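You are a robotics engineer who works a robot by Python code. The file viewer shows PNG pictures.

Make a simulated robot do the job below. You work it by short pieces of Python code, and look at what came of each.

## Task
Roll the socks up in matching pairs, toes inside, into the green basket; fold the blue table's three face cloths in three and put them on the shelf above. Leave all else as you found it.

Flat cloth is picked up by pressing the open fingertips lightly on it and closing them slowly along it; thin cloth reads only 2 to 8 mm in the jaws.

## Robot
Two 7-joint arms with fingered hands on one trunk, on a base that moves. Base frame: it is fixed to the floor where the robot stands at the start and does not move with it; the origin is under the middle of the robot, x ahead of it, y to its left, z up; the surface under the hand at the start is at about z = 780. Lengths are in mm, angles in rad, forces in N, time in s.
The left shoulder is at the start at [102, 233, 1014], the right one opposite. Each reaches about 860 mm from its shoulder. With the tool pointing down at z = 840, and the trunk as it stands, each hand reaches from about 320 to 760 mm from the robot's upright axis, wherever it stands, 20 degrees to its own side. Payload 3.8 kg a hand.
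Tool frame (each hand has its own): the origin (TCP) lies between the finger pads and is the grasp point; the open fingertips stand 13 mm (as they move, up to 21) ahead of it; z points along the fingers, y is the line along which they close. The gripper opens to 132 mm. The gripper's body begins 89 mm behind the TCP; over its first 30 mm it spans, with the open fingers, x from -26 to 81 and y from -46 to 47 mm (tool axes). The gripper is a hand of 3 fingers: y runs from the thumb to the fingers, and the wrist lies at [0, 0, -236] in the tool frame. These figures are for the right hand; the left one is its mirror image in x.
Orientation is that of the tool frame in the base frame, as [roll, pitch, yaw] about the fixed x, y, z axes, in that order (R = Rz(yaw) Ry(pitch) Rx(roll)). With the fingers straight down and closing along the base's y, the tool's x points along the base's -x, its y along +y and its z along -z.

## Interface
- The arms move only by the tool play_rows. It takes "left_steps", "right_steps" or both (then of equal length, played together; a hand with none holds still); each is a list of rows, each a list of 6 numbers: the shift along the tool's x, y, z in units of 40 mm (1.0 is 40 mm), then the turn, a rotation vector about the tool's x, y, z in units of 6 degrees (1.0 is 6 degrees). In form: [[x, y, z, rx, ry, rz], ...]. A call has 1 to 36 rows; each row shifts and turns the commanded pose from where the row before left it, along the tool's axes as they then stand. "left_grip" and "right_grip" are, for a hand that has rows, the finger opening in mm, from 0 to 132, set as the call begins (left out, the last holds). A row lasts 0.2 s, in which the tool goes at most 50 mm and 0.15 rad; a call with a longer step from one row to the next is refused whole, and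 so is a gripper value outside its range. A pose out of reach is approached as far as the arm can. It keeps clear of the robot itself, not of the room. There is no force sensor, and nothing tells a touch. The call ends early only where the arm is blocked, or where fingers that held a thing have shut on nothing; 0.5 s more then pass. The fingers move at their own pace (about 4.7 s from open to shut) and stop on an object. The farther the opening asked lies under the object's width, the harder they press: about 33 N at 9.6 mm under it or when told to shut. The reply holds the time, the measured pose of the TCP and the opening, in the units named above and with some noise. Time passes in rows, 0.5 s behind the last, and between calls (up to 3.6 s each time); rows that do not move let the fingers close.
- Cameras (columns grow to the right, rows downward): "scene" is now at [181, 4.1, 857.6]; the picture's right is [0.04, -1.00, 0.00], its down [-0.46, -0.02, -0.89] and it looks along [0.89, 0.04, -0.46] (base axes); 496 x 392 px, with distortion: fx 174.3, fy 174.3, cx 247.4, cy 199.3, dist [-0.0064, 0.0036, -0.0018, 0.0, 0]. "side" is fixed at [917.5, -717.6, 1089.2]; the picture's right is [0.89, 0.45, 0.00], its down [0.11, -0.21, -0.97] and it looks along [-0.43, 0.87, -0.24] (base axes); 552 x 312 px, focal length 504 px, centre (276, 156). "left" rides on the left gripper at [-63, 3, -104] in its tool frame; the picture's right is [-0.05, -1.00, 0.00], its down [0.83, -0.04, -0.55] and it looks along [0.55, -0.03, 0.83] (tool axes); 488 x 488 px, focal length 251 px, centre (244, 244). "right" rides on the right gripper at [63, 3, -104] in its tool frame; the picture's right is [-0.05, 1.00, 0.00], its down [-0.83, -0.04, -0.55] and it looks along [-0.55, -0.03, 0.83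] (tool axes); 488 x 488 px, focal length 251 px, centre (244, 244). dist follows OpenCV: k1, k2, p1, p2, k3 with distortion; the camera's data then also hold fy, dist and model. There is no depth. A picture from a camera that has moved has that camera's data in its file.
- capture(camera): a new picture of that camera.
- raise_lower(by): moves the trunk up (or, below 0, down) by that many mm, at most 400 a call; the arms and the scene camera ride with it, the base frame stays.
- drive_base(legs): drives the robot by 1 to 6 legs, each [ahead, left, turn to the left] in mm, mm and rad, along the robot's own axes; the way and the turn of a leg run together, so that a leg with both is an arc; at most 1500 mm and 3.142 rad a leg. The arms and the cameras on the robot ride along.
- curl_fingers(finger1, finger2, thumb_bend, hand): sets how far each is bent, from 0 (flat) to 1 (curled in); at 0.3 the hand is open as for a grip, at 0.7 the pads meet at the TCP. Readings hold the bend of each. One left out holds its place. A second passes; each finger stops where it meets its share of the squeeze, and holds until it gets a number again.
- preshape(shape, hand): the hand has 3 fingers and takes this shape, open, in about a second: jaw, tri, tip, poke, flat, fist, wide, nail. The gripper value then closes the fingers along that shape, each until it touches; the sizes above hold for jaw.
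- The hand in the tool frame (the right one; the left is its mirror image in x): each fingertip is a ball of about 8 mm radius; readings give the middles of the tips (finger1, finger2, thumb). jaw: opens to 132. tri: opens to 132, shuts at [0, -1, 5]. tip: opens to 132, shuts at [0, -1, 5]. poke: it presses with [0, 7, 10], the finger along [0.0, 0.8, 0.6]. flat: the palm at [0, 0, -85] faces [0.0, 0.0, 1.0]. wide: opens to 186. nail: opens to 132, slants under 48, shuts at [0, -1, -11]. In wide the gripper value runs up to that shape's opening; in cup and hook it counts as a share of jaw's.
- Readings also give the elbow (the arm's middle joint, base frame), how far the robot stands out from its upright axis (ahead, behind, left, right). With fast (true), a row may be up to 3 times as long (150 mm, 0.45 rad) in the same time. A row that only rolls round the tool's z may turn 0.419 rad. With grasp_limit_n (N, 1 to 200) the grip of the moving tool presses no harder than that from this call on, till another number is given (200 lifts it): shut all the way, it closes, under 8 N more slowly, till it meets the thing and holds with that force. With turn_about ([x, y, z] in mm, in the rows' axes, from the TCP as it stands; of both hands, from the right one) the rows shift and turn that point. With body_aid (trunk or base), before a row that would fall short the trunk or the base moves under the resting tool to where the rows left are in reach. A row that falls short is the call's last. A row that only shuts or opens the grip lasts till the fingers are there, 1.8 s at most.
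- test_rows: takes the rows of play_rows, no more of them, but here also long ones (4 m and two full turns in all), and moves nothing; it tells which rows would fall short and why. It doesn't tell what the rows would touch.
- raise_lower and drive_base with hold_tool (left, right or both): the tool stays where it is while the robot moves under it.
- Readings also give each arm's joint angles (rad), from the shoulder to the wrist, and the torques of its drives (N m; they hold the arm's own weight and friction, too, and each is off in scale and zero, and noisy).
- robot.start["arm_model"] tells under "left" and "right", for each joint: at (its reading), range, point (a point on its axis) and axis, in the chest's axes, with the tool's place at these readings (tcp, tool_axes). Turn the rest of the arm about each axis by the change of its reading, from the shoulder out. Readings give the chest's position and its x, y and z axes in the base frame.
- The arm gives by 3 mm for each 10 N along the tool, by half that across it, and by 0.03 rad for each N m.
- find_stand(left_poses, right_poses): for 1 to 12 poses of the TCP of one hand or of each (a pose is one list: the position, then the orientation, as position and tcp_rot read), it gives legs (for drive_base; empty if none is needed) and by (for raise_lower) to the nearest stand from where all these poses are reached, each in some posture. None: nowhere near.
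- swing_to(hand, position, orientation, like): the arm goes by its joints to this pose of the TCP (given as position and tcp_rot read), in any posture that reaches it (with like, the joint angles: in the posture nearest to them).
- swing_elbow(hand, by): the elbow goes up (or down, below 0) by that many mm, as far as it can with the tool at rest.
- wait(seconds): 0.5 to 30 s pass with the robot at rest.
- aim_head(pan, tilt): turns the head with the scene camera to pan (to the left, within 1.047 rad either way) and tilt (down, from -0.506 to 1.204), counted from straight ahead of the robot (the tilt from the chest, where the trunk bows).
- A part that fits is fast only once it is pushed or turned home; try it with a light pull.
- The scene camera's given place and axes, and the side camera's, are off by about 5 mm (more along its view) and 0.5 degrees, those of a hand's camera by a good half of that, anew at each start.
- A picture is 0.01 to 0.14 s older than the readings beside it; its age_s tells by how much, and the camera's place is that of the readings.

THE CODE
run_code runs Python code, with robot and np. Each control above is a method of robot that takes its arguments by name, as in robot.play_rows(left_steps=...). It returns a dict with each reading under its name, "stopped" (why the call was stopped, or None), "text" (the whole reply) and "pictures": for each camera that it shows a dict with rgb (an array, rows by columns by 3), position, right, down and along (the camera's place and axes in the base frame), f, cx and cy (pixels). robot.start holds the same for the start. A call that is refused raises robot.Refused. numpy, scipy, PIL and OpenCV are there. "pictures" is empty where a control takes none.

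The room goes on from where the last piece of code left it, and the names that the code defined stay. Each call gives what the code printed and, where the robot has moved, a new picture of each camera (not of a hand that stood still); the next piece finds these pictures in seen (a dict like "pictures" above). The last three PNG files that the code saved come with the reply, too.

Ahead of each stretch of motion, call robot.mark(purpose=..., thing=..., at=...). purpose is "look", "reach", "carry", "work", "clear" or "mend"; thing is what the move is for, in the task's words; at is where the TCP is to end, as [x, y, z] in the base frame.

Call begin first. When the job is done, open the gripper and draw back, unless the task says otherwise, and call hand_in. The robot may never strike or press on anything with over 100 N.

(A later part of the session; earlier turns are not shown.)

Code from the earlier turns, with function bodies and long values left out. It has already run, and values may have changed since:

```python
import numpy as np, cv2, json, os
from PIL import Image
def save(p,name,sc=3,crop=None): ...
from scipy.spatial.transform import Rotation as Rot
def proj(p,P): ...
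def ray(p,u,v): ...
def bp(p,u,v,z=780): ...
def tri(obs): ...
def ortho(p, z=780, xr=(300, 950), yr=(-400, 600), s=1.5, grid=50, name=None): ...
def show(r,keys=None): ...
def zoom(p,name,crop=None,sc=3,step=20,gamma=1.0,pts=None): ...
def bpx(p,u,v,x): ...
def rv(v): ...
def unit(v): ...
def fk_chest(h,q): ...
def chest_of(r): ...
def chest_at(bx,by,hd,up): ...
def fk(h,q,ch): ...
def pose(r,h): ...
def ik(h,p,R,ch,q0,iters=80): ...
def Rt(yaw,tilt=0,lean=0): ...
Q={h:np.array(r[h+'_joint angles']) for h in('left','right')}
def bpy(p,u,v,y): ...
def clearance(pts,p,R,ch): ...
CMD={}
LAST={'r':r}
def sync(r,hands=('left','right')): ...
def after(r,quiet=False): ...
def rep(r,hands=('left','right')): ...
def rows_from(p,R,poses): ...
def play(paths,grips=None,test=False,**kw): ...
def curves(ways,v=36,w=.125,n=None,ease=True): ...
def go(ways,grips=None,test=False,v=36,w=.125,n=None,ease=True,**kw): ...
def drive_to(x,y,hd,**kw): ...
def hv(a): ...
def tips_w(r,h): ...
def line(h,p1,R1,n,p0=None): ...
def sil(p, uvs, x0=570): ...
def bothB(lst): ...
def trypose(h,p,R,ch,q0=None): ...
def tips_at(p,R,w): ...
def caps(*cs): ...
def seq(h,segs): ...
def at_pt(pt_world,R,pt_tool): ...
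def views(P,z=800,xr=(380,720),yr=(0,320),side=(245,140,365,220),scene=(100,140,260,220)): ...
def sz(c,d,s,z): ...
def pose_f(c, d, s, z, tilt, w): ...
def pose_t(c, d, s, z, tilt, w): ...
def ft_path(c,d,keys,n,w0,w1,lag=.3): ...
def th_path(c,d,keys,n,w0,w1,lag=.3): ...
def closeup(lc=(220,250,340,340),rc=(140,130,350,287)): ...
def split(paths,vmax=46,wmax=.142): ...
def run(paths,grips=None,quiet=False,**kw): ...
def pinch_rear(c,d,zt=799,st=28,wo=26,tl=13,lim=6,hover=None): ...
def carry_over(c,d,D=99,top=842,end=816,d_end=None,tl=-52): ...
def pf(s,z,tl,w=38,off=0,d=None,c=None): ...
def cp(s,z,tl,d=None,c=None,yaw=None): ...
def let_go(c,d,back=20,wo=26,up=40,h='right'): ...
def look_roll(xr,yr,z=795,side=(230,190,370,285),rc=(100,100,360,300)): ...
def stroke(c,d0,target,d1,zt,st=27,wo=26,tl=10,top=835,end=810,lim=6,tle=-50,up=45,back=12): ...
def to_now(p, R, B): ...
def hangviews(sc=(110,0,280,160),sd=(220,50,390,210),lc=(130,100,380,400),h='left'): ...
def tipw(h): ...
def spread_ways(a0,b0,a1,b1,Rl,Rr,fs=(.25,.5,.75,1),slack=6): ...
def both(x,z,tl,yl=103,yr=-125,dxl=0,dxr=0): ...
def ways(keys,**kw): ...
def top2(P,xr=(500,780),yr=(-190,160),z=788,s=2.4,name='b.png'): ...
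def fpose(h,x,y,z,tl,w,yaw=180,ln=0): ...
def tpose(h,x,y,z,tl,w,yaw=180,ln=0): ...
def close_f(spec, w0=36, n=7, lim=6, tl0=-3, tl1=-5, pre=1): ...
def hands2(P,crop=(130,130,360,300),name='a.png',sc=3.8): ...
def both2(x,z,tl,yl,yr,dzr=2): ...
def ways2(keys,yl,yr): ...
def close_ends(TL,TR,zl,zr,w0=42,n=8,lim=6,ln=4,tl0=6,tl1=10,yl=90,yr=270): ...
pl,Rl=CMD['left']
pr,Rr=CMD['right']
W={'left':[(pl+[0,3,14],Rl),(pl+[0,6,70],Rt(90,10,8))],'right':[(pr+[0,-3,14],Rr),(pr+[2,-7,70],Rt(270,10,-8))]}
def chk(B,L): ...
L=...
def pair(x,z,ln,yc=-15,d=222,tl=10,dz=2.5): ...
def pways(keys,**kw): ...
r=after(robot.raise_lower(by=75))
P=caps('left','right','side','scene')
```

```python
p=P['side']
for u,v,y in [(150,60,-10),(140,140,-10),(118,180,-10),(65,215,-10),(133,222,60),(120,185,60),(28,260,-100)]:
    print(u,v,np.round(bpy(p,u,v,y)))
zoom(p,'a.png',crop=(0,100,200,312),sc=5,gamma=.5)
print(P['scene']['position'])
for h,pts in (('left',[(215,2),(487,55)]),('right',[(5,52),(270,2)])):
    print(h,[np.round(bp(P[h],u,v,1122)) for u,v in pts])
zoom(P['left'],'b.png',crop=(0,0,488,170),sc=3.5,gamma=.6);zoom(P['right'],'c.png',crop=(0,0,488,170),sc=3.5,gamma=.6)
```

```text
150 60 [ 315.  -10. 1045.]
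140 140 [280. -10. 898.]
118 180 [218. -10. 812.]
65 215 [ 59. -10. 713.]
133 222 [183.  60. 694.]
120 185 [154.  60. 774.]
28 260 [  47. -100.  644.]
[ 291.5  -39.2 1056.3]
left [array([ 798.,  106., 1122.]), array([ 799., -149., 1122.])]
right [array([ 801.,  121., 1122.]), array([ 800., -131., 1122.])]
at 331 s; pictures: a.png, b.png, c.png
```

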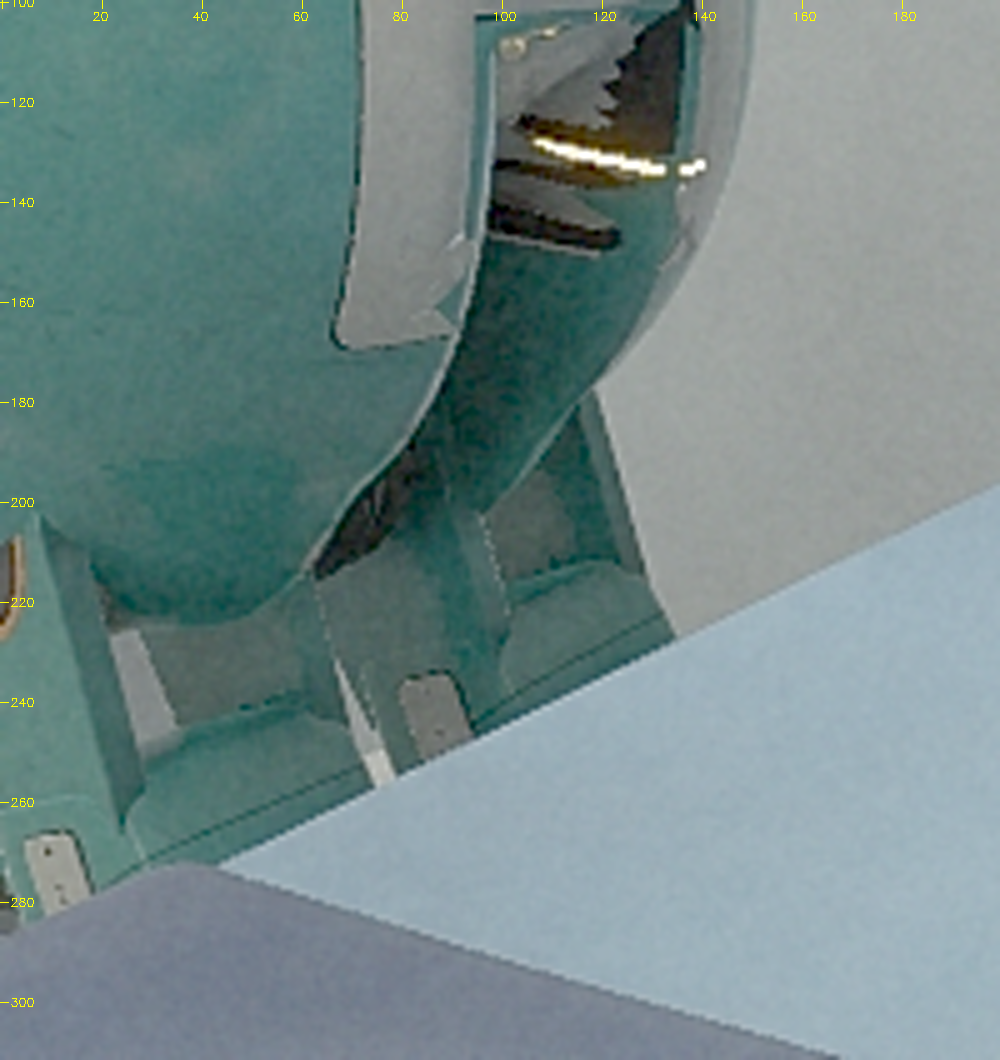

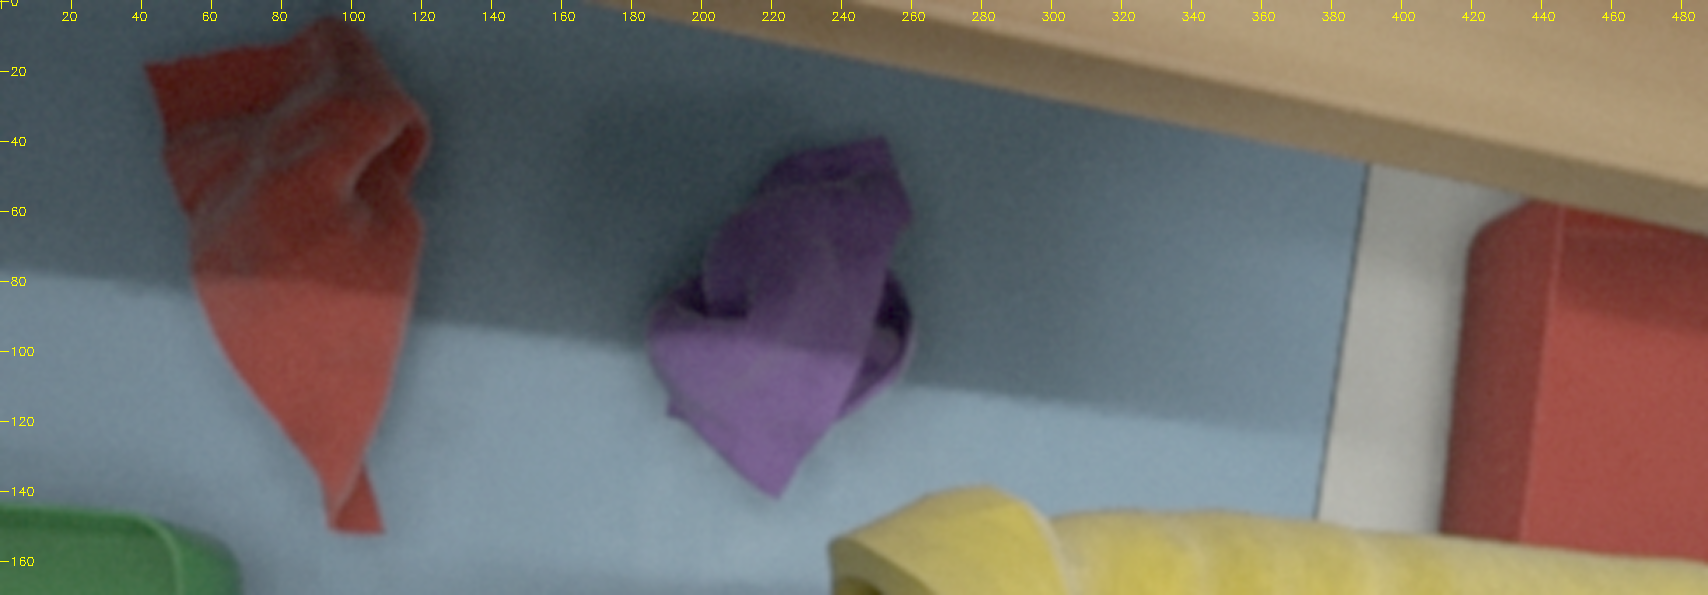

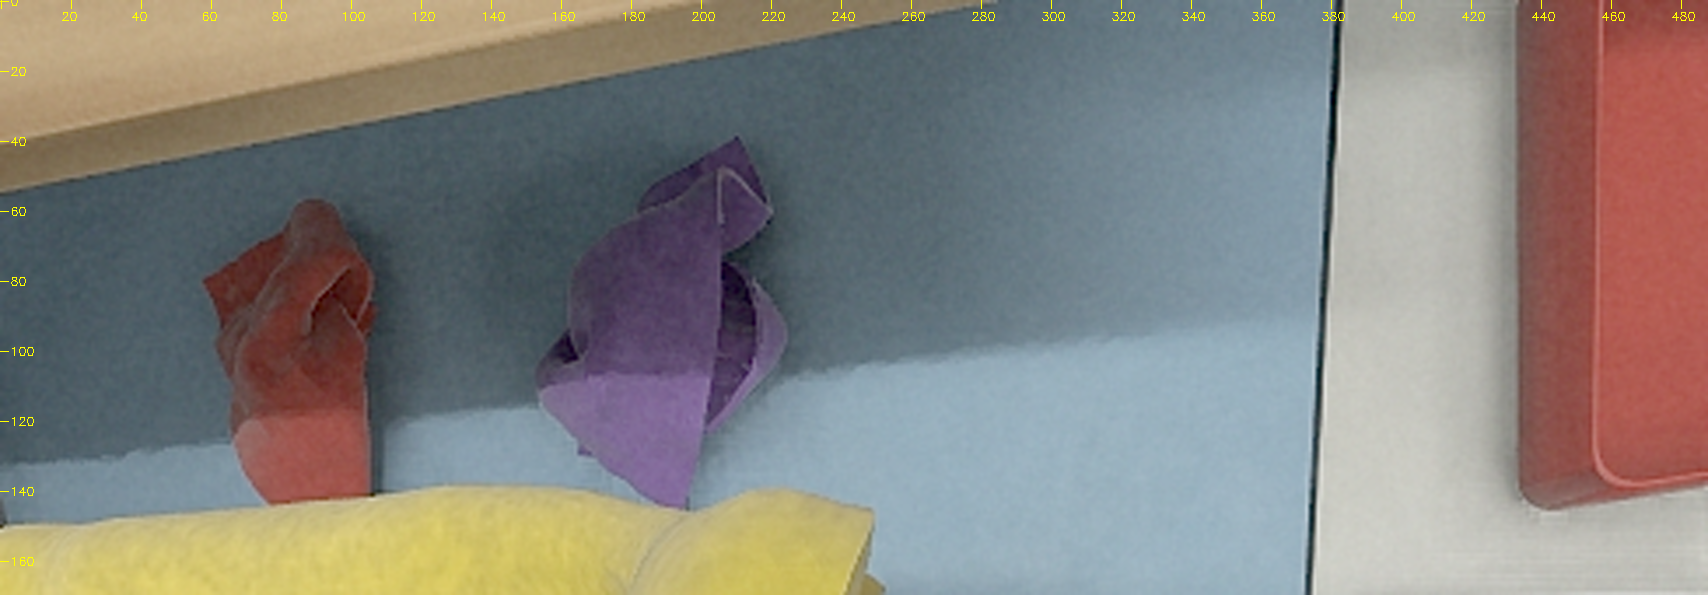

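```python
zoom(P['scene'],'a.png',crop=(100,0,290,70),sc=9,gamma=.7)
zoom(P['side'],'b.png',crop=(400,0,552,40),sc=10,gamma=.6)
def xz(obs):
    A=np.zeros((2,2));b=np.zeros(2)
    for p,u,v in obs:
        d=ray(p,u,v)[[0,2]];d/=np.linalg.norm(d);M=np.eye(2)-np.outer(d,d);A+=M;b+=M@p['position'][[0,2]]
    return np.linalg.solve(A,b)
g=P['scene']['rgb'].astype(float).mean(2)
for u in (140,180,220): print(u,np.round(g[10:50,u-1:u+2].mean(1)).astype(int))
for h,u in (('left',340),('right',80)):
    g=P[h]['rgb'].astype(float).mean(2);print(h,np.round(g[10:50,u-1:u+2].mean(1)).astype(int))
```

```text
140 [151 150 149 149 148 150 151 127  88  83  84  86  85  87  89  89  90  90  83  62  62  59  48  46  57  58  52  51  53  50  46  50  53  47  51  52  40  35  38
  39]
180 [154 153 154 154 153 154 153 152 152 153 153 128  86  84  85  85  88  89  88  87  87  81  62  56  59  58  57  63  60  55  57  58  56  57  62  60  59  53  50
  38]
220 [149 148 148 150 149 148 147 149 147 147 146 148 148 149 153 111  86  87  86  85  84  84  86  86  82  63  59  60  58  61  65  63  66  60  51  53  58  53  55
  52]
left [100  99 101 100  99  98  98 100 101  98  89  73  59  54  55  55  56  57  58  57  59  60  61  63  65  65  58  53  53  53  53  53  55  56  55  56  57  56  57
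  58]
right [128 125 122 120 116 117 117 117 118 115 114 117 113 114  90  64  64  67  69  68  65  67  68  68  71  71  72  72  78  60  36  44  42  44  46  46  45  45  43
  44]
at 331 s; pictures: a.png, b.png
```

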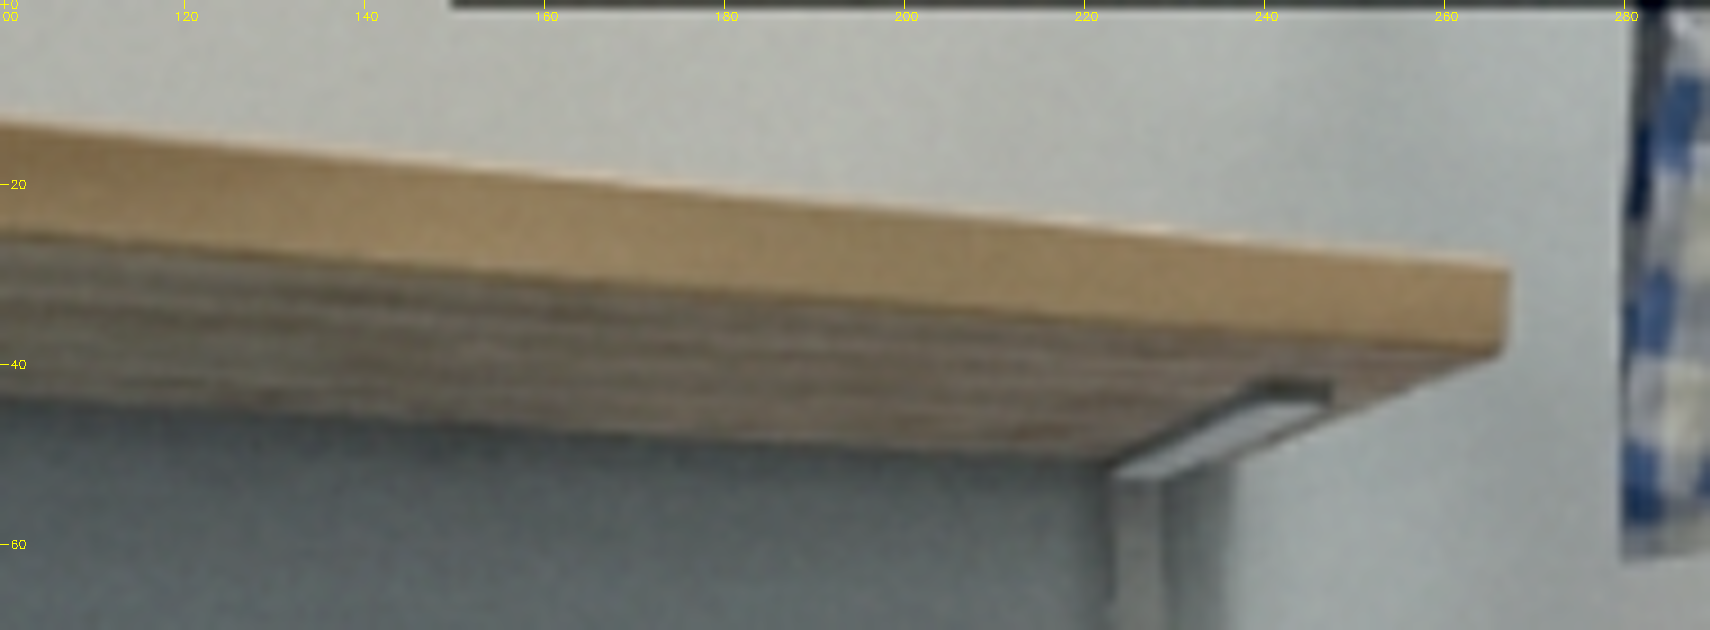

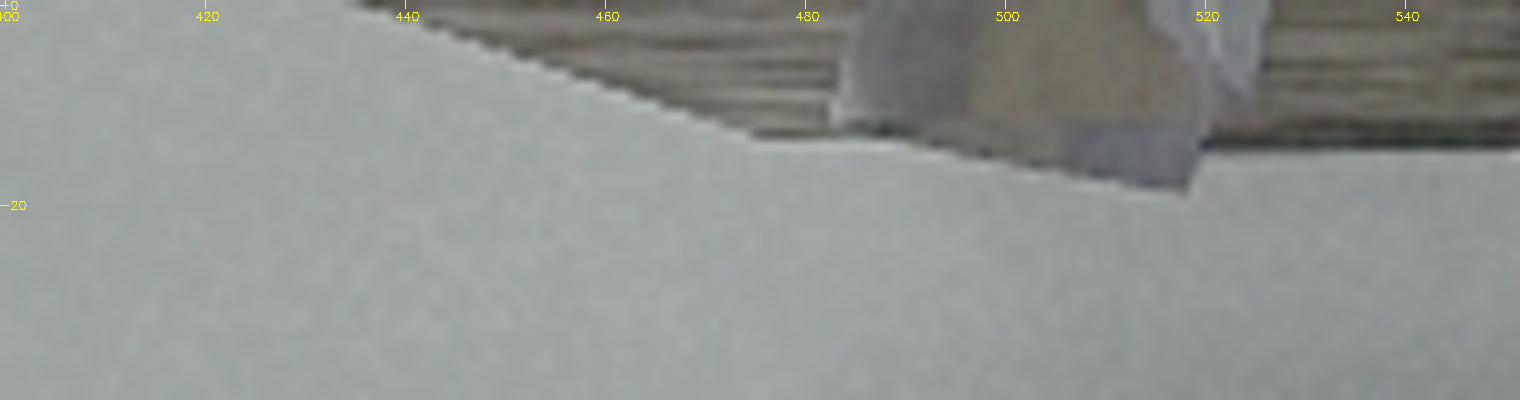

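```python
for u,vt,vb in [(140,17.2,28.5),(180,21.2,31.5),(220,24.9,34.5)]:
    print('top L',xz([(P['scene'],u,vt),(P['left'],340,20.7)]),'top R',xz([(P['scene'],u,vt),(P['right'],80,23.9)]),'bot L',xz([(P['scene'],u,vb),(P['left'],340,36)]),'bot R',xz([(P['scene'],u,vb),(P['right'],80,38.9)]))
print(xz([(P['side'],475,13.2),(P['right'],80,38.9)]),xz([(P['side'],440,1.3),(P['right'],80,38.9)]))
```

```text
top L [ 788.83 1142.92] top R [ 796.03 1144.17] bot L [ 788.18 1127.66] bot R [ 795.68 1128.73]
top L [ 789.28 1142.22] top R [ 796.51 1143.47] bot L [ 788.37 1127.35] bot R [ 795.87 1128.42]
top L [ 789.64 1141.66] top R [ 796.9 1142.9] bot L [ 788.67 1126.83] bot R [ 796.2 1127.9]
[ 792.09 1134.45] [ 792.29 1134.12]
at 331 s; pictures: none, as the robot has not moved
```

```python
r=drive_to(205,-10,0)
rep(r)
r=run(curves(pways([(850,1225,32),(950,1212,42)],yc=-15,d=224),v=26,w=.08))
P=caps('left','right','side','scene')
```

```text
STOPPED stopped in leg 1: the robot was blocked (the scanner: something stands in the base's way); the commanded pose is now the measured one
base [101.8, -7.4, 0.006]
left t 333.8 pos [ 645.1   95.3 1223.6] err [0. 0. 0.] rot [0. 0. 0.] w 3.6 tips [[-11.6, 7.3, 5.9], [11.7, 6.6, 6.3], [0.2, -16.0, 3.5]] 
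    q [1.944, 0.941, -1.127, 1.471, -1.464, 1.574, -0.538] tq [14.03, 4.0, 6.13, -1.87, -0.51, -0.22, 0.0] elb [394.0, 358.0, 1328.0]
right t 333.8 pos [ 644.7 -125.  1225.7] err [0. 0. 0.] rot [0. 0. 0.] w 9.5 tips [[12.6, 8.2, 4.9], [-12.1, 6.7, 4.7], [0.4, -20.1, 4.7]] 
    q [1.984, 1.005, -1.203, 1.499, -1.414, 1.536, -0.548] tq [14.24, 3.76, 5.73, -1.54, -0.51, -0.11, -0.04] elb [387.1, -387.0, 1339.1]
left hand would fall short: row 8, 9, 10, 11, 12, 13, 14 (row 8: the arm is stretched; short by 8.0 mm and 0.0 rad; no clear posture reaches the last pose from here; it does with the base 200.0 mm ahead and 0.0 to the left; with body_aid the robot looks for a place from which the rows are in reach)
right hand would fall short: row 9, 10, 11, 12, 13, 14 (row 9: the arm is stretched; short by 25.0 mm and 0.035 rad; no clear posture reaches the last pose from here; it does with the base 200.0 mm ahead and 0.0 to the left; with body_aid the robot looks for a place from which the rows are in reach)
left fingertips at the last pose, as now bent (base frame): [[963.0, 105.0, 1214.0], [945.0, 101.0, 1198.0], [953.0, 81.0, 1212.0]]
right fingertips at the last pose, as now bent (base frame): [[963.0, -136.0, 1217.0], [945.0, -132.0, 1201.0], [954.0, -107.0, 1214.0]]
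Traceback (most recent call last):
  File "code120", line 3, in <module>
    r=run(curves(pways([(850,1225,32),(950,1212,42)],yc=-15,d=224),v=26,w=.08))
  File "code50", line 16, in run
    print(t['text']);raise RuntimeError('not in reach')
                     ^^^^^^^^^^^^^^^^^^^^^^^^^^^^^^^^^^
RuntimeError: not in reach
at 334 s; pictures: scene, right, left, side
```

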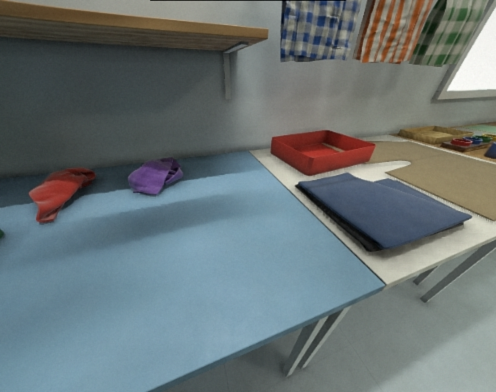

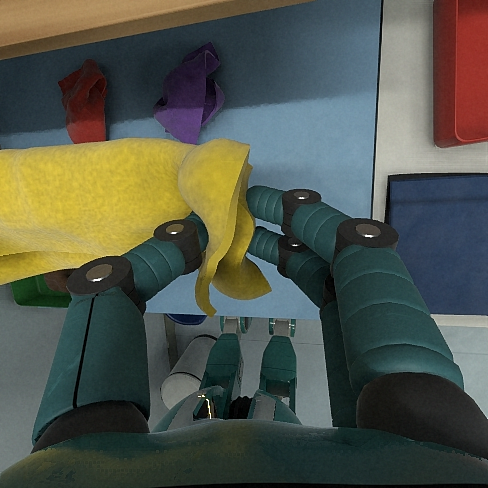

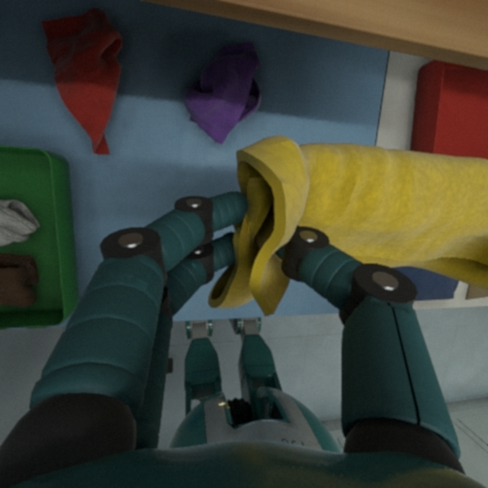

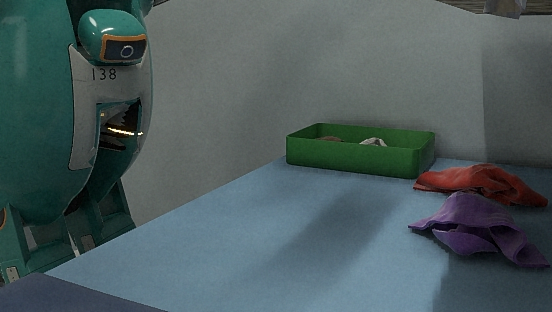

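```python
def p6(p,R): return [float(a) for a in p]+[float(a) for a in Rot.from_matrix(R).as_euler('xyz')]
for x,ln in [(950,42),(950,20),(845,10),(1000,10)]:
    a,b=pair(x,1168,ln)
    try: print(x,ln,robot.find_stand(left_poses=[p6(*a)],right_poses=[p6(*b)])['text'])
    except Exception as e: print(e)
for x,ln in [(848,22),(848,28),(848,34),(950,55),(950,62),(950,70),(955,78)]:
    W=pways([(x,1168,ln)],d=224)
    t=robot.test_rows(**{h+'_steps':rows_from(*CMD[h],line(h,*W[h][0],6)) for h in W});print(x,ln,t['text'][:230].replace('\n',' | '))
P=caps('scene');zoom(P['scene'],'a.png',crop=(0,200,496,392),sc=3,gamma=.6)
zoom(seen['right'],'b.png',crop=(130,290,370,430),sc=6,gamma=.6)
```

```text
950 42 legs: None
by: None
950 20 legs: None
by: None
845 10 legs: None
by: None
1000 10 legs: None
by: None
848 22 left hand would fall short: row 5, 6 (row 5: the arm is stretched; short by 15.0 mm and 0.0 rad; no clear posture reaches the last pose from here; it does with the base 100.0 mm ahead and 0.0 to the left; it does with the tool tur
848 28 left hand would fall short: row 6 (row 6: the arm is stretched; short by 24.0 mm and 0.017 rad; the last pose is in reach with the trunk moved by -50.0 mm; with body_aid the robot looks for a place from which the rows are in reach
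848 34 every row is in reach | left fingertips at the last pose, as now bent (base frame): [[862.0, 104.0, 1168.0], [842.0, 101.0, 1155.0], [851.0, 81.0, 1167.0]] | right fingertips at the last pose, as now bent (base frame): [[861.0, -136.0
950 55 left hand would fall short: row 6 (row 6: the arm is stretched; short by 38.0 mm and 0.07 rad; the last pose is in reach with the trunk moved by -50.0 mm; with body_aid the robot looks for a place from which the rows are in reach)
950 62 left hand would fall short: row 6 (row 6: the arm is stretched; short by 10.0 mm and 0.017 rad; the last pose is in reach with the trunk moved by -50.0 mm; with body_aid the robot looks for a place from which the rows are in reach
950 70 every row is in reach | left fingertips at the last pose, as now bent (base frame): [[960.0, 106.0, 1175.0], [952.0, 101.0, 1153.0], [954.0, 81.0, 1169.0]] | right fingertips at the last pose, as now bent (base frame): [[959.0, -137.0
955 78 every row is in reach | left fingertips at the last pose, as now bent (base frame): [[964.0, 106.0, 1177.0], [959.0, 101.0, 1154.0], [959.0, 81.0, 1170.0]] | right fingertips at the last pose, as now bent (base frame): [[963.0, -137.0
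at 334 s; pictures: scene, side, a.png, b.png
```

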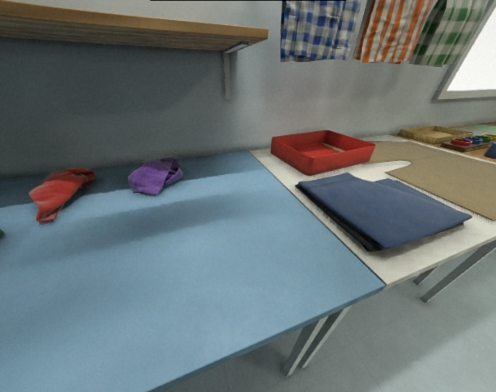

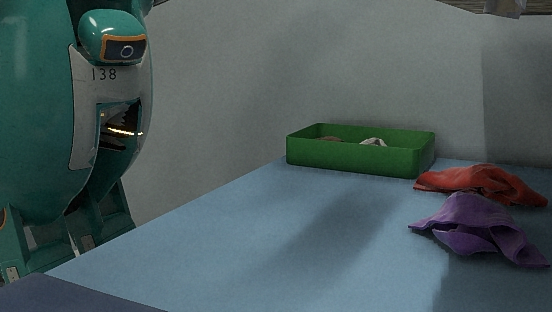

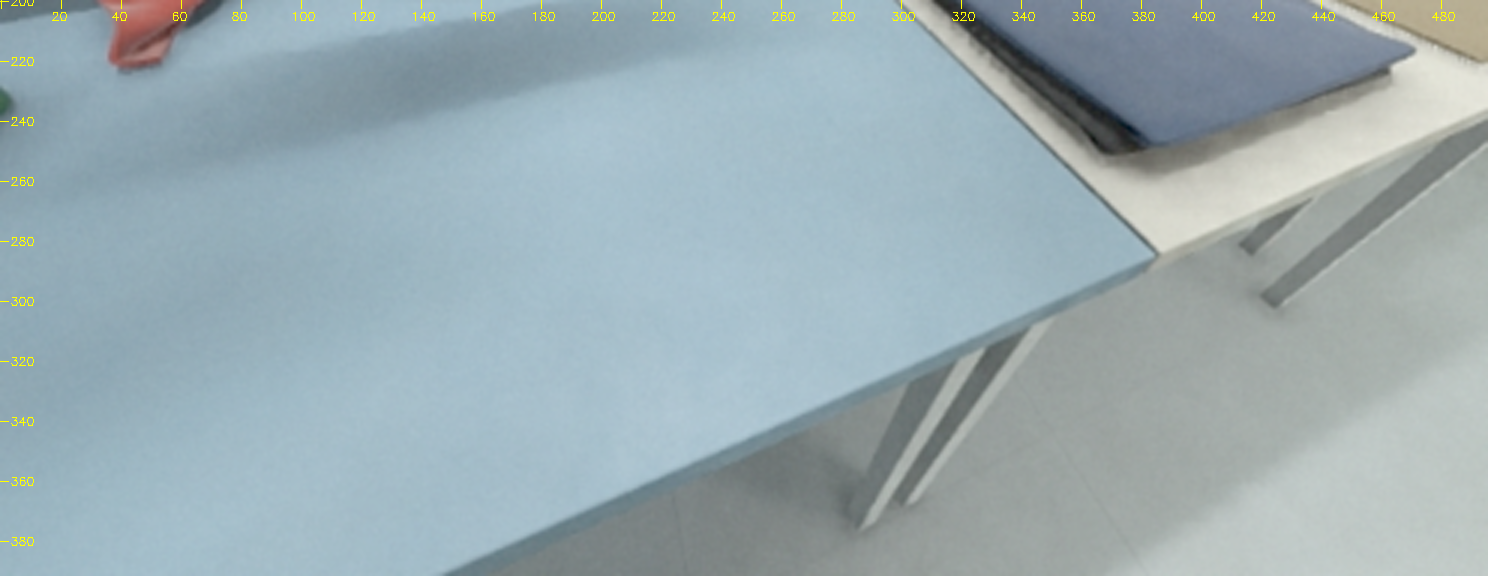

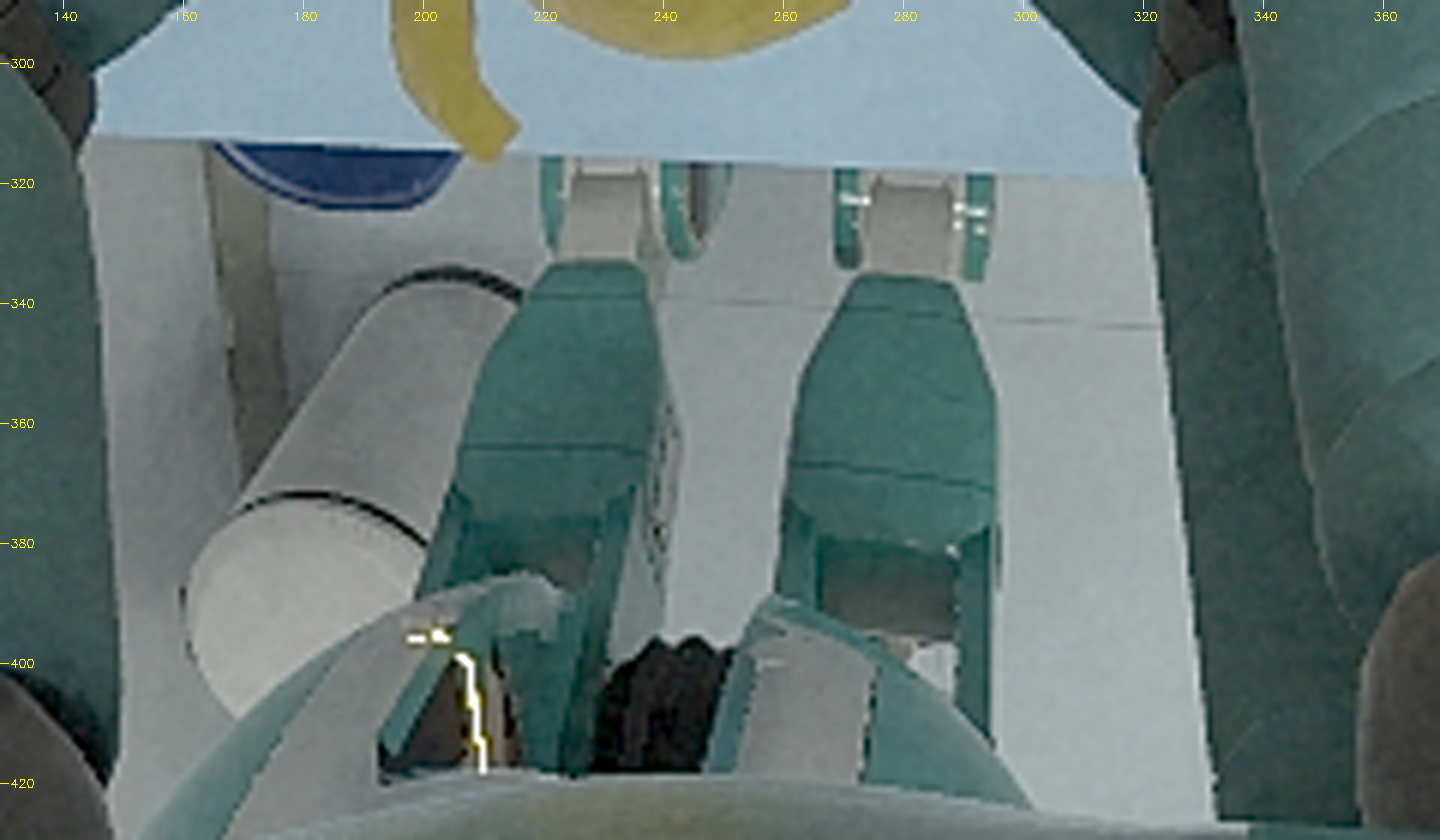

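```python
for h,p,R in [('left',(845,97,1168),Rt(90,10,10)),('left',(845,97,1168),Rt(90,10,22)),('left',(900,230,1168),Rt(90,0,20)),('left',(950,230,1168),Rt(90,0,20)),('right',(845,-125,1168),Rt(270,10,-10)),('right',(900,-240,1168),Rt(270,0,-20)),('right',(950,-240,1168),Rt(270,0,-20)),
              ('left',(820,230,800),Rt(90,0,0)),('left',(860,230,800),Rt(90,0,0)),('left',(900,230,800),Rt(90,0,0)),('left',(960,230,800),Rt(90,0,0))]:
    o=robot.find_stand(**{h+'_poses':[p6(p,R)]});print(h,p,o['text'].replace('\n',' '))
for x,ln,yc in [(950,62,-15),(950,55,-15),(950,48,-15),(848,22,-15),(848,16,-15),(848,34,185),(848,45,185),(848,34,-105)]:
    a,b=pair(x,1168,ln,yc=yc);print(x,ln,yc,robot.find_stand(left_poses=[p6(*a)],right_poses=[p6(*b)])['text'].replace('\n',' '))
```

```text
left (845, 97, 1168) legs: [[0.0, -75.0, 0.0], [0.0, 0.0, -1.047]] by: 0.0
left (845, 97, 1168) legs: [[0.0, -75.0, 0.0], [0.0, 0.0, -1.047]] by: 0.0
left (900, 230, 1168) legs: [[0.0, -75.0, 0.0], [0.0, 0.0, -1.047]] by: 0.0
left (950, 230, 1168) legs: None by: None
right (845, -125, 1168) legs: [[0.0, -75.0, 0.0], [0.0, 0.0, 1.047]] by: 0.0
right (900, -240, 1168) legs: [[0.0, -75.0, 0.0], [0.0, 0.0, 1.047]] by: 0.0
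right (950, -240, 1168) legs: [[0.0, -75.0, 0.0], [0.0, 0.0, 1.047]] by: 0.0
left (820, 230, 800) legs: [[0.0, -75.0, 0.0], [0.0, 0.0, -0.524]] by: -200.0
left (860, 230, 800) legs: [[0.0, -75.0, 0.0], [0.0, 0.0, -0.524]] by: -200.0
left (900, 230, 800) legs: None by: None
left (960, 230, 800) legs: None by: None
950 62 -15 legs: None by: None
950 55 -15 legs: None by: None
950 48 -15 legs: None by: None
848 22 -15 legs: None by: None
848 16 -15 legs: None by: None
848 34 185 legs: None by: None
848 45 185 legs: None by: None
848 34 -105 legs: None by: None
at 334 s; pictures: scene, side
```

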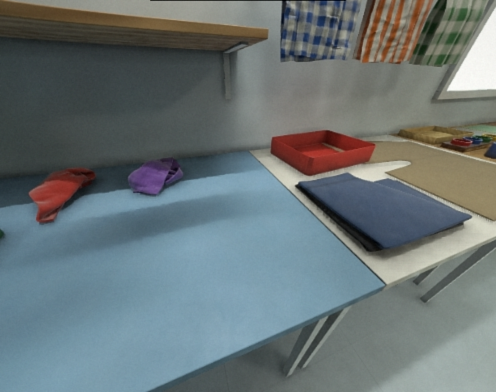

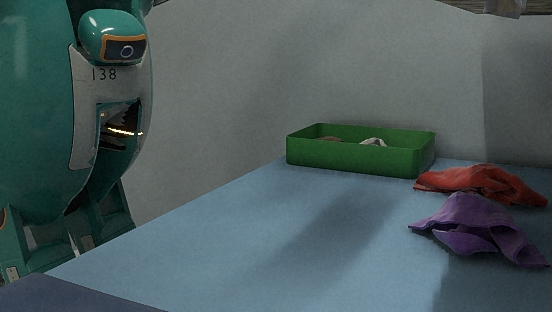

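```python
robot.mark(purpose='look',thing='floor ahead of the base',at=[645,95,1224])
r=after(robot.aim_head(pan=0.25,tilt=1.15));sync(r)
P=caps('scene');zoom(P['scene'],'a.png',sc=3,gamma=.6,step=20);F0=P['scene'];print(F0['position'])
```

```text
[ 279.7    9.3 1024.5]
at 335 s; pictures: scene, side, a.png
```

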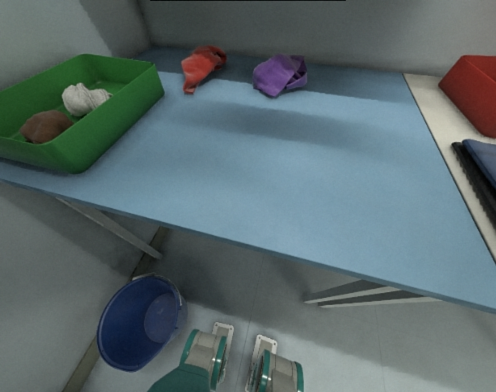

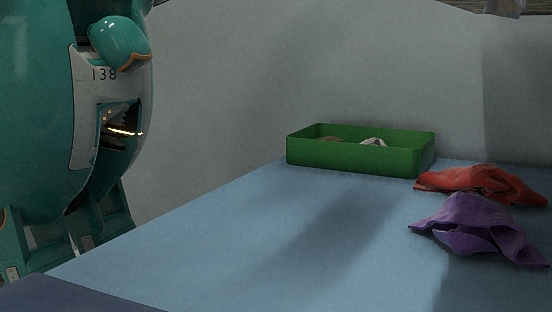

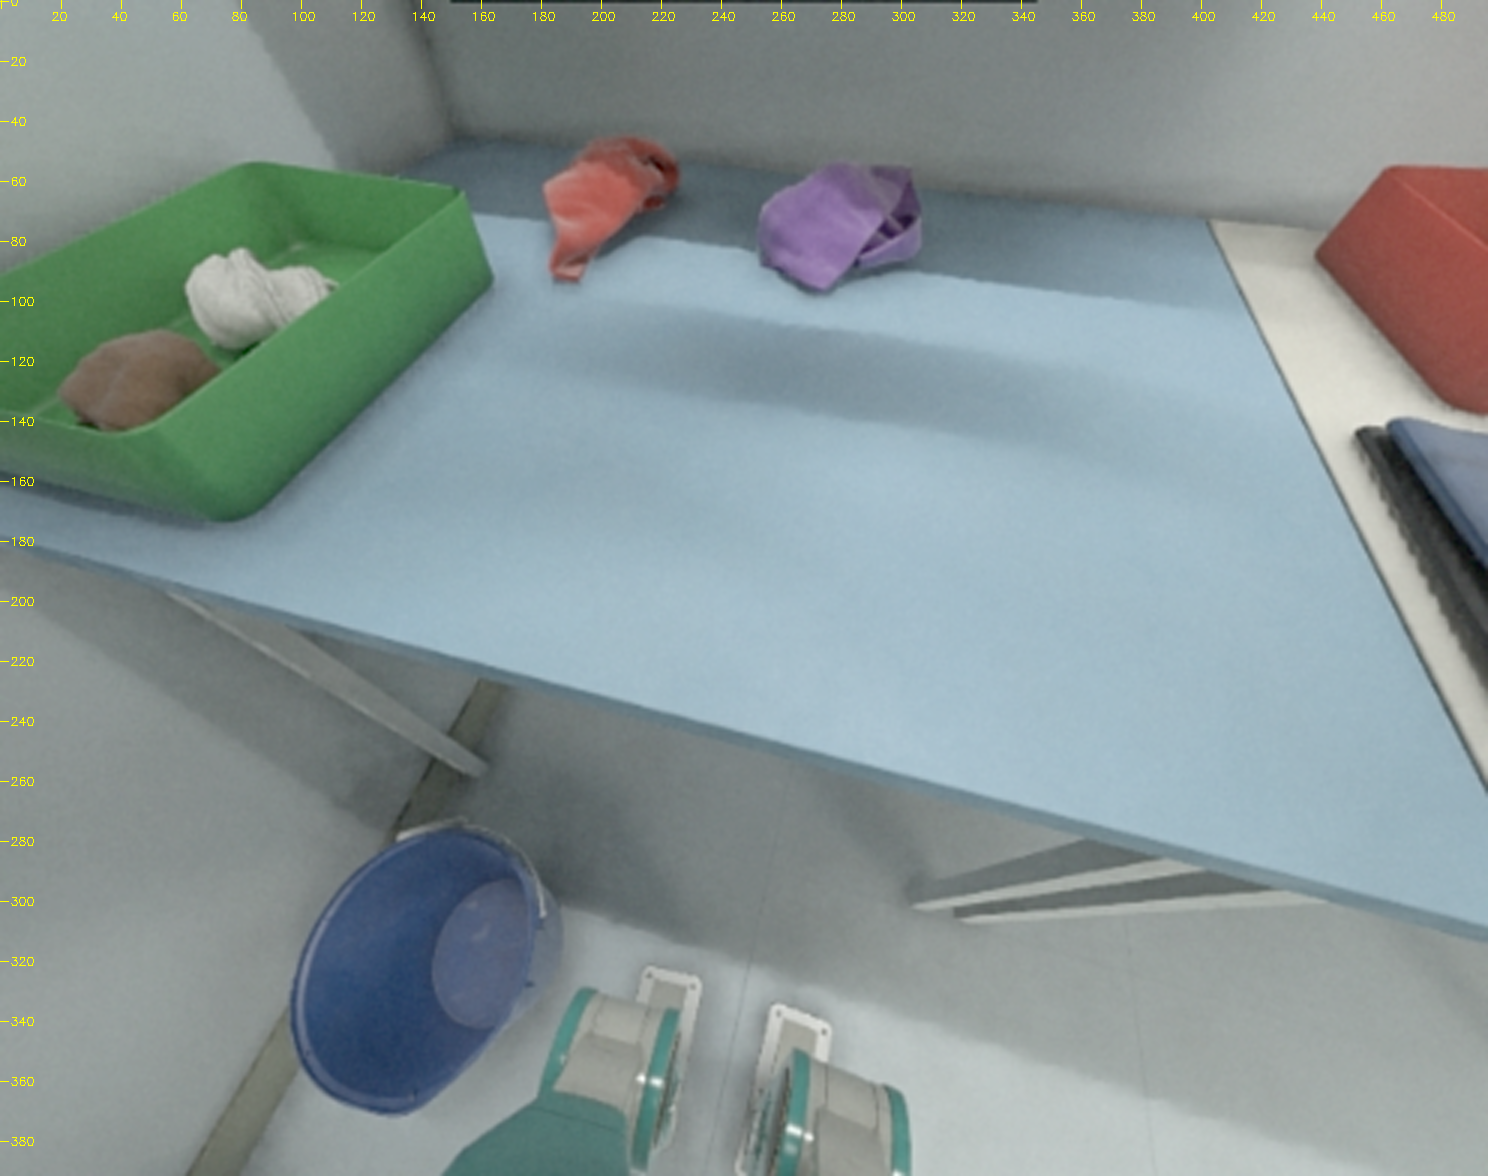

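```python
for n,u,v,z in [('toe L',215,322,20),('toe L',234,326,20),('toe R',258,335,20),('toe R',277,341,20),('leg R',305,302,0),('leg R',303,295,0),('leg L',161,257,0),('bucket base right',187,315,0),('bucket base front',170,293,0),('bucket base rear',162,343,0),('knee L',193,329,500),('knee L',227,336,500)]:
    print(n,np.round(bp(F0,u,v,z)))
rim=[(150,275),(172,285),(180,303),(176,333),(160,355),(135,371),(110,364),(97,335),(103,310),(125,285)]
for z in (230,270,310):
    X=np.array([bp(F0,u,v,z)[:2] for u,v in rim]);A=np.c_[2*X,np.ones(len(X))];s=np.linalg.lstsq(A,(X**2).sum(1),rcond=None)[0];print(z,s[:2],np.sqrt(s[2]+s[0]**2+s[1]**2))
```

```text
toe L [195. 145.  20.]
toe L [203.  54.  20.]
toe R [199. -62.  20.]
toe R [ 200. -150.   20.]
leg R [ 388. -265.    0.]
leg R [ 417. -252.    0.]
leg L [404. 558.   0.]
bucket base right [185. 291.   0.]
bucket base front [250. 418.   0.]
bucket base rear [ 56. 355.   0.]
knee L [209. 127. 500.]
knee L [217.  43. 500.]
230 [153.65 395.44] 149.27023575538843
270 [160. 376.] 141.7550571144619
310 [166.34 356.56] 134.2398784735364
at 335 s; pictures: none, as the robot has not moved
```

```python
print(chest_at(102,-7,0,175)[0],LAST['r']['chest position'],chest_at(103,-10,0,100)[0])
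def chest2(up):
    # between the two measured trunk heights
    f=(up-100)/75;c=np.array([129,-7.4,1106.2])*(1-f)+np.array([83,-7.4,1184])*f
    pitch=np.radians(23.2*(1-f)+np.degrees(np.arcsin(-LAST['r']['chest axes'][0][2]))*f);return c,rv([0,pitch,0])
print(LAST['r']['chest axes'])
for up in (50,75,100,125,150,175):
    ch=chest2(up);out=[]
    for x,yc in ((948,-7),(846,-120),(846,165)):
      for tl in (10,28):
        for ln in range(0,80,3):
            a,b=pair(x,1172,ln,yc=yc,tl=tl)
            ok=True
            for h,(p,R) in(('left',a),('right',b)):
                q,e,c=trypose(h,p,R,ch,Q[h])
                if e>1 or q[3]<.5: ok=False;break
            if ok:break
        out.append((x,yc,tl,ln))
    print(up,out)
```

```text
[  90.79   -7.   1183.48] [85.9, -10.0, 1182.4] [ 120.42  -10.   1107.33]
[[0.9917, 0.0089, -0.1283], [-0.009, 1.0, 0.0], [0.1283, 0.0012, 0.9917]]
50 [(948, -7, 10, 54), (948, -7, 28, 51), (846, -120, 10, 36), (846, -120, 28, 30), (846, 165, 10, 45), (846, 165, 28, 36)]
75 [(948, -7, 10, 54), (948, -7, 28, 51), (846, -120, 10, 36), (846, -120, 28, 30), (846, 165, 10, 45), (846, 165, 28, 36)]
100 [(948, -7, 10, 57), (948, -7, 28, 54), (846, -120, 10, 39), (846, -120, 28, 33), (846, 165, 10, 45), (846, 165, 28, 36)]
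125 [(948, -7, 10, 60), (948, -7, 28, 57), (846, -120, 10, 39), (846, -120, 28, 33), (846, 165, 10, 45), (846, 165, 28, 39)]
150 [(948, -7, 10, 63), (948, -7, 28, 60), (846, -120, 10, 42), (846, -120, 28, 36), (846, 165, 10, 48), (846, 165, 28, 39)]
175 [(948, -7, 10, 69), (948, -7, 28, 66), (846, -120, 10, 42), (846, -120, 28, 36), (846, 165, 10, 51), (846, 165, 28, 42)]
at 335 s; pictures: none, as the robot has not moved
```

```python
robot.mark(purpose='carry',thing='folded yellow face cloth to the shelf',at=[950,55,1170])
r=drive_to(178,-55,0)
rep(r)
```

```text
base [178.8, -59.1, 0.004]
left t 336.9 pos [ 721.    45.1 1224. ] err [0. 0. 0.] rot [0. 0. 0.] w 3.6 tips [[-11.6, 7.3, 5.9], [11.7, 6.6, 6.3], [0.2, -16.0, 3.5]] 
    q [1.944, 0.941, -1.127, 1.471, -1.464, 1.574, -0.536] tq [13.94, 3.92, 6.2, -1.99, -0.5, -0.26, -0.02] elb [472.0, 309.1, 1328.0]
right t 336.9 pos [ 719.5 -174.9 1226.3] err [0. 0. 0.] rot [0. 0. 0.] w 9.5 tips [[12.6, 8.2, 4.9], [-12.1, 6.7, 4.7], [0.4, -20.1, 4.7]] 
    q [1.984, 1.005, -1.203, 1.499, -1.414, 1.536, -0.546] tq [13.96, 3.4, 5.6, -1.39, -0.5, -0.18, -0.05] elb [461.1, -436.0, 1339.0]
at 337 s; pictures: scene, right, left, side
```

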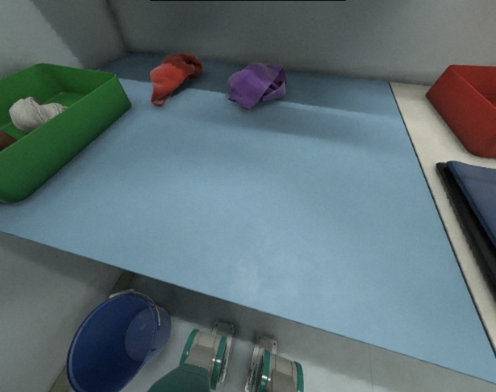

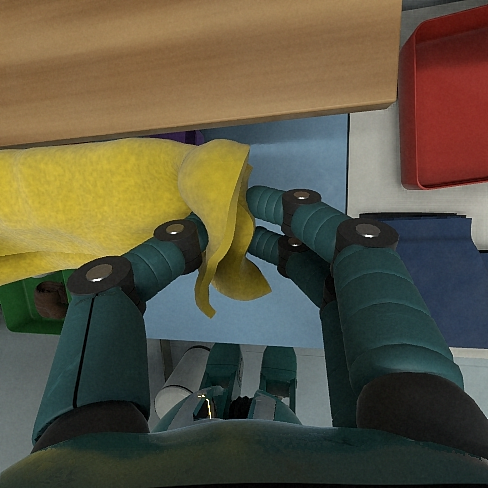

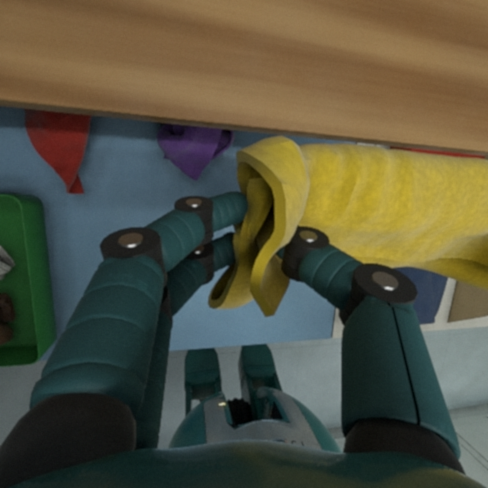

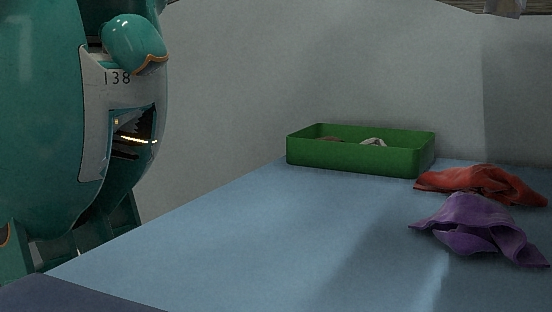

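```python
p=seen['right']
zoom(p,'a.png',crop=(280,60,420,140),sc=9,gamma=.7)
print([np.round(bp(p,u,v,1145)) for u,v in [(396,100),(402,2),(10,135)]])
for tl in (12,24):
  for ln in (34,38,42,46,50):
    W=pways([(925,1212,ln),(950,1172,ln)],yc=-60,d=224,tl=tl);Cc=curves(W,v=40)
    t=robot.test_rows(**{h+'_steps':rows_from(*CMD[h],Cc[h]) for h in W});print(tl,ln,t['text'][:110].replace('\n',' | '))
```

```text
[array([ 794., -266., 1145.]), array([ 850., -265., 1145.]), array([ 802.,   55., 1145.])]
12 34 left hand would fall short: row 6, 7 (row 6: the arm is stretched; short by 11.0 mm and 0.0 rad; the last pose
12 38 left hand would fall short: row 8 (row 8: the arm is stretched; short by 14.0 mm and 0.0 rad; the last pose is
12 42 every row is in reach | left fingertips at the last pose, as now bent (base frame): [[964.0, 59.0, 1174.0], [946
12 46 every row is in reach | left fingertips at the last pose, as now bent (base frame): [[963.0, 59.0, 1174.0], [947
12 50 every row is in reach | left fingertips at the last pose, as now bent (base frame): [[963.0, 59.0, 1175.0], [948
24 34 left hand would fall short: row 7 (row 7: the arm is stretched; short by 30.0 mm and 0.0 rad; the last pose is
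24 38 every row is in reach | left fingertips at the last pose, as now bent (base frame): [[964.0, 59.0, 1171.0], [945
24 42 every row is in reach | left fingertips at the last pose, as now bent (base frame): [[964.0, 59.0, 1172.0], [946
24 46 every row is in reach | left fingertips at the last pose, as now bent (base frame): [[964.0, 60.0, 1173.0], [947
24 50 every row is in reach | left fingertips at the last pose, as now bent (base frame): [[963.0, 60.0, 1173.0], [948
at 337 s; pictures: scene, side, a.png
```

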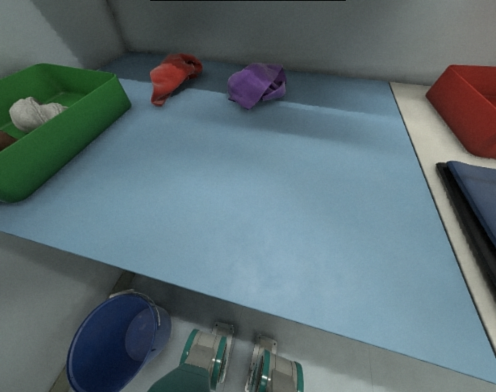

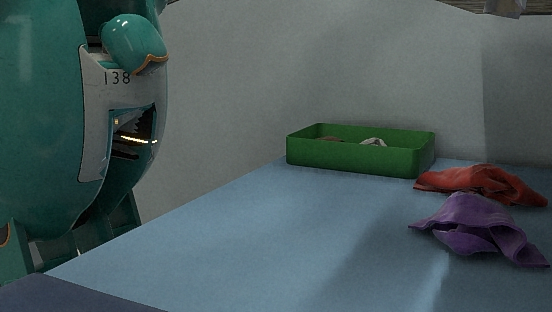

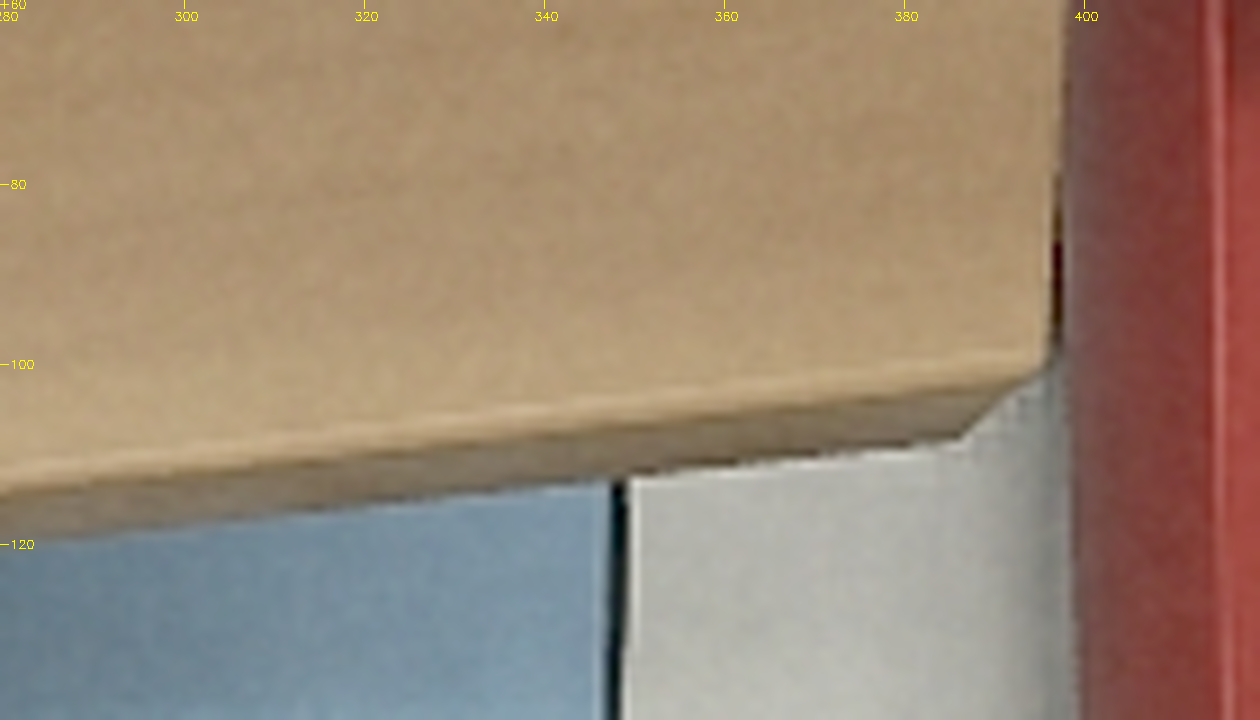

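```python
r=run(curves(pways([(840,1222,33),(922,1208,42),(942,1188,44)],yc=-60,d=226,tl=16),v=24,w=.08))
P=caps('left','right')
Image.fromarray(np.hstack([zoom(P[h],None,sc=1.8,gamma=.8,step=40) for h in('left','right')])).save('a.png')
```

```text
left t 339.7 pos [ 943.1   51.8 1187.9] err [ 1.1 -1.2 -0.1] rot [0.11 0.3  0.27] w 3.4 tips [[-13.3, 5.8, 5.7], [12.4, 6.4, 4.3], [0.0, -17.2, 5.5]] 
    q [1.843, 0.604, -1.173, 0.726, -1.738, 1.051, -0.909] tq [17.41, 7.04, 4.02, -0.97, -0.8, -0.55, 0.06] elb [516.9, 218.1, 1274.9]
right t 339.7 pos [ 942.8 -173.  1190.6] err [0.8 0.  0.1] rot [-0.04  0.09 -0.04] w 9.4 tips [[11.5, 6.6, 4.2], [-12.1, 6.7, 4.7], [0.4, -20.1, 4.7]] 
    q [1.857, 0.646, -1.239, 0.766, -1.693, 1.028, -0.883] tq [17.74, 7.0, 4.28, -0.2, -0.76, -0.42, 0.06] elb [515.9, -341.9, 1280.9]
at 340 s; pictures: scene, right, left, side, a.png
```

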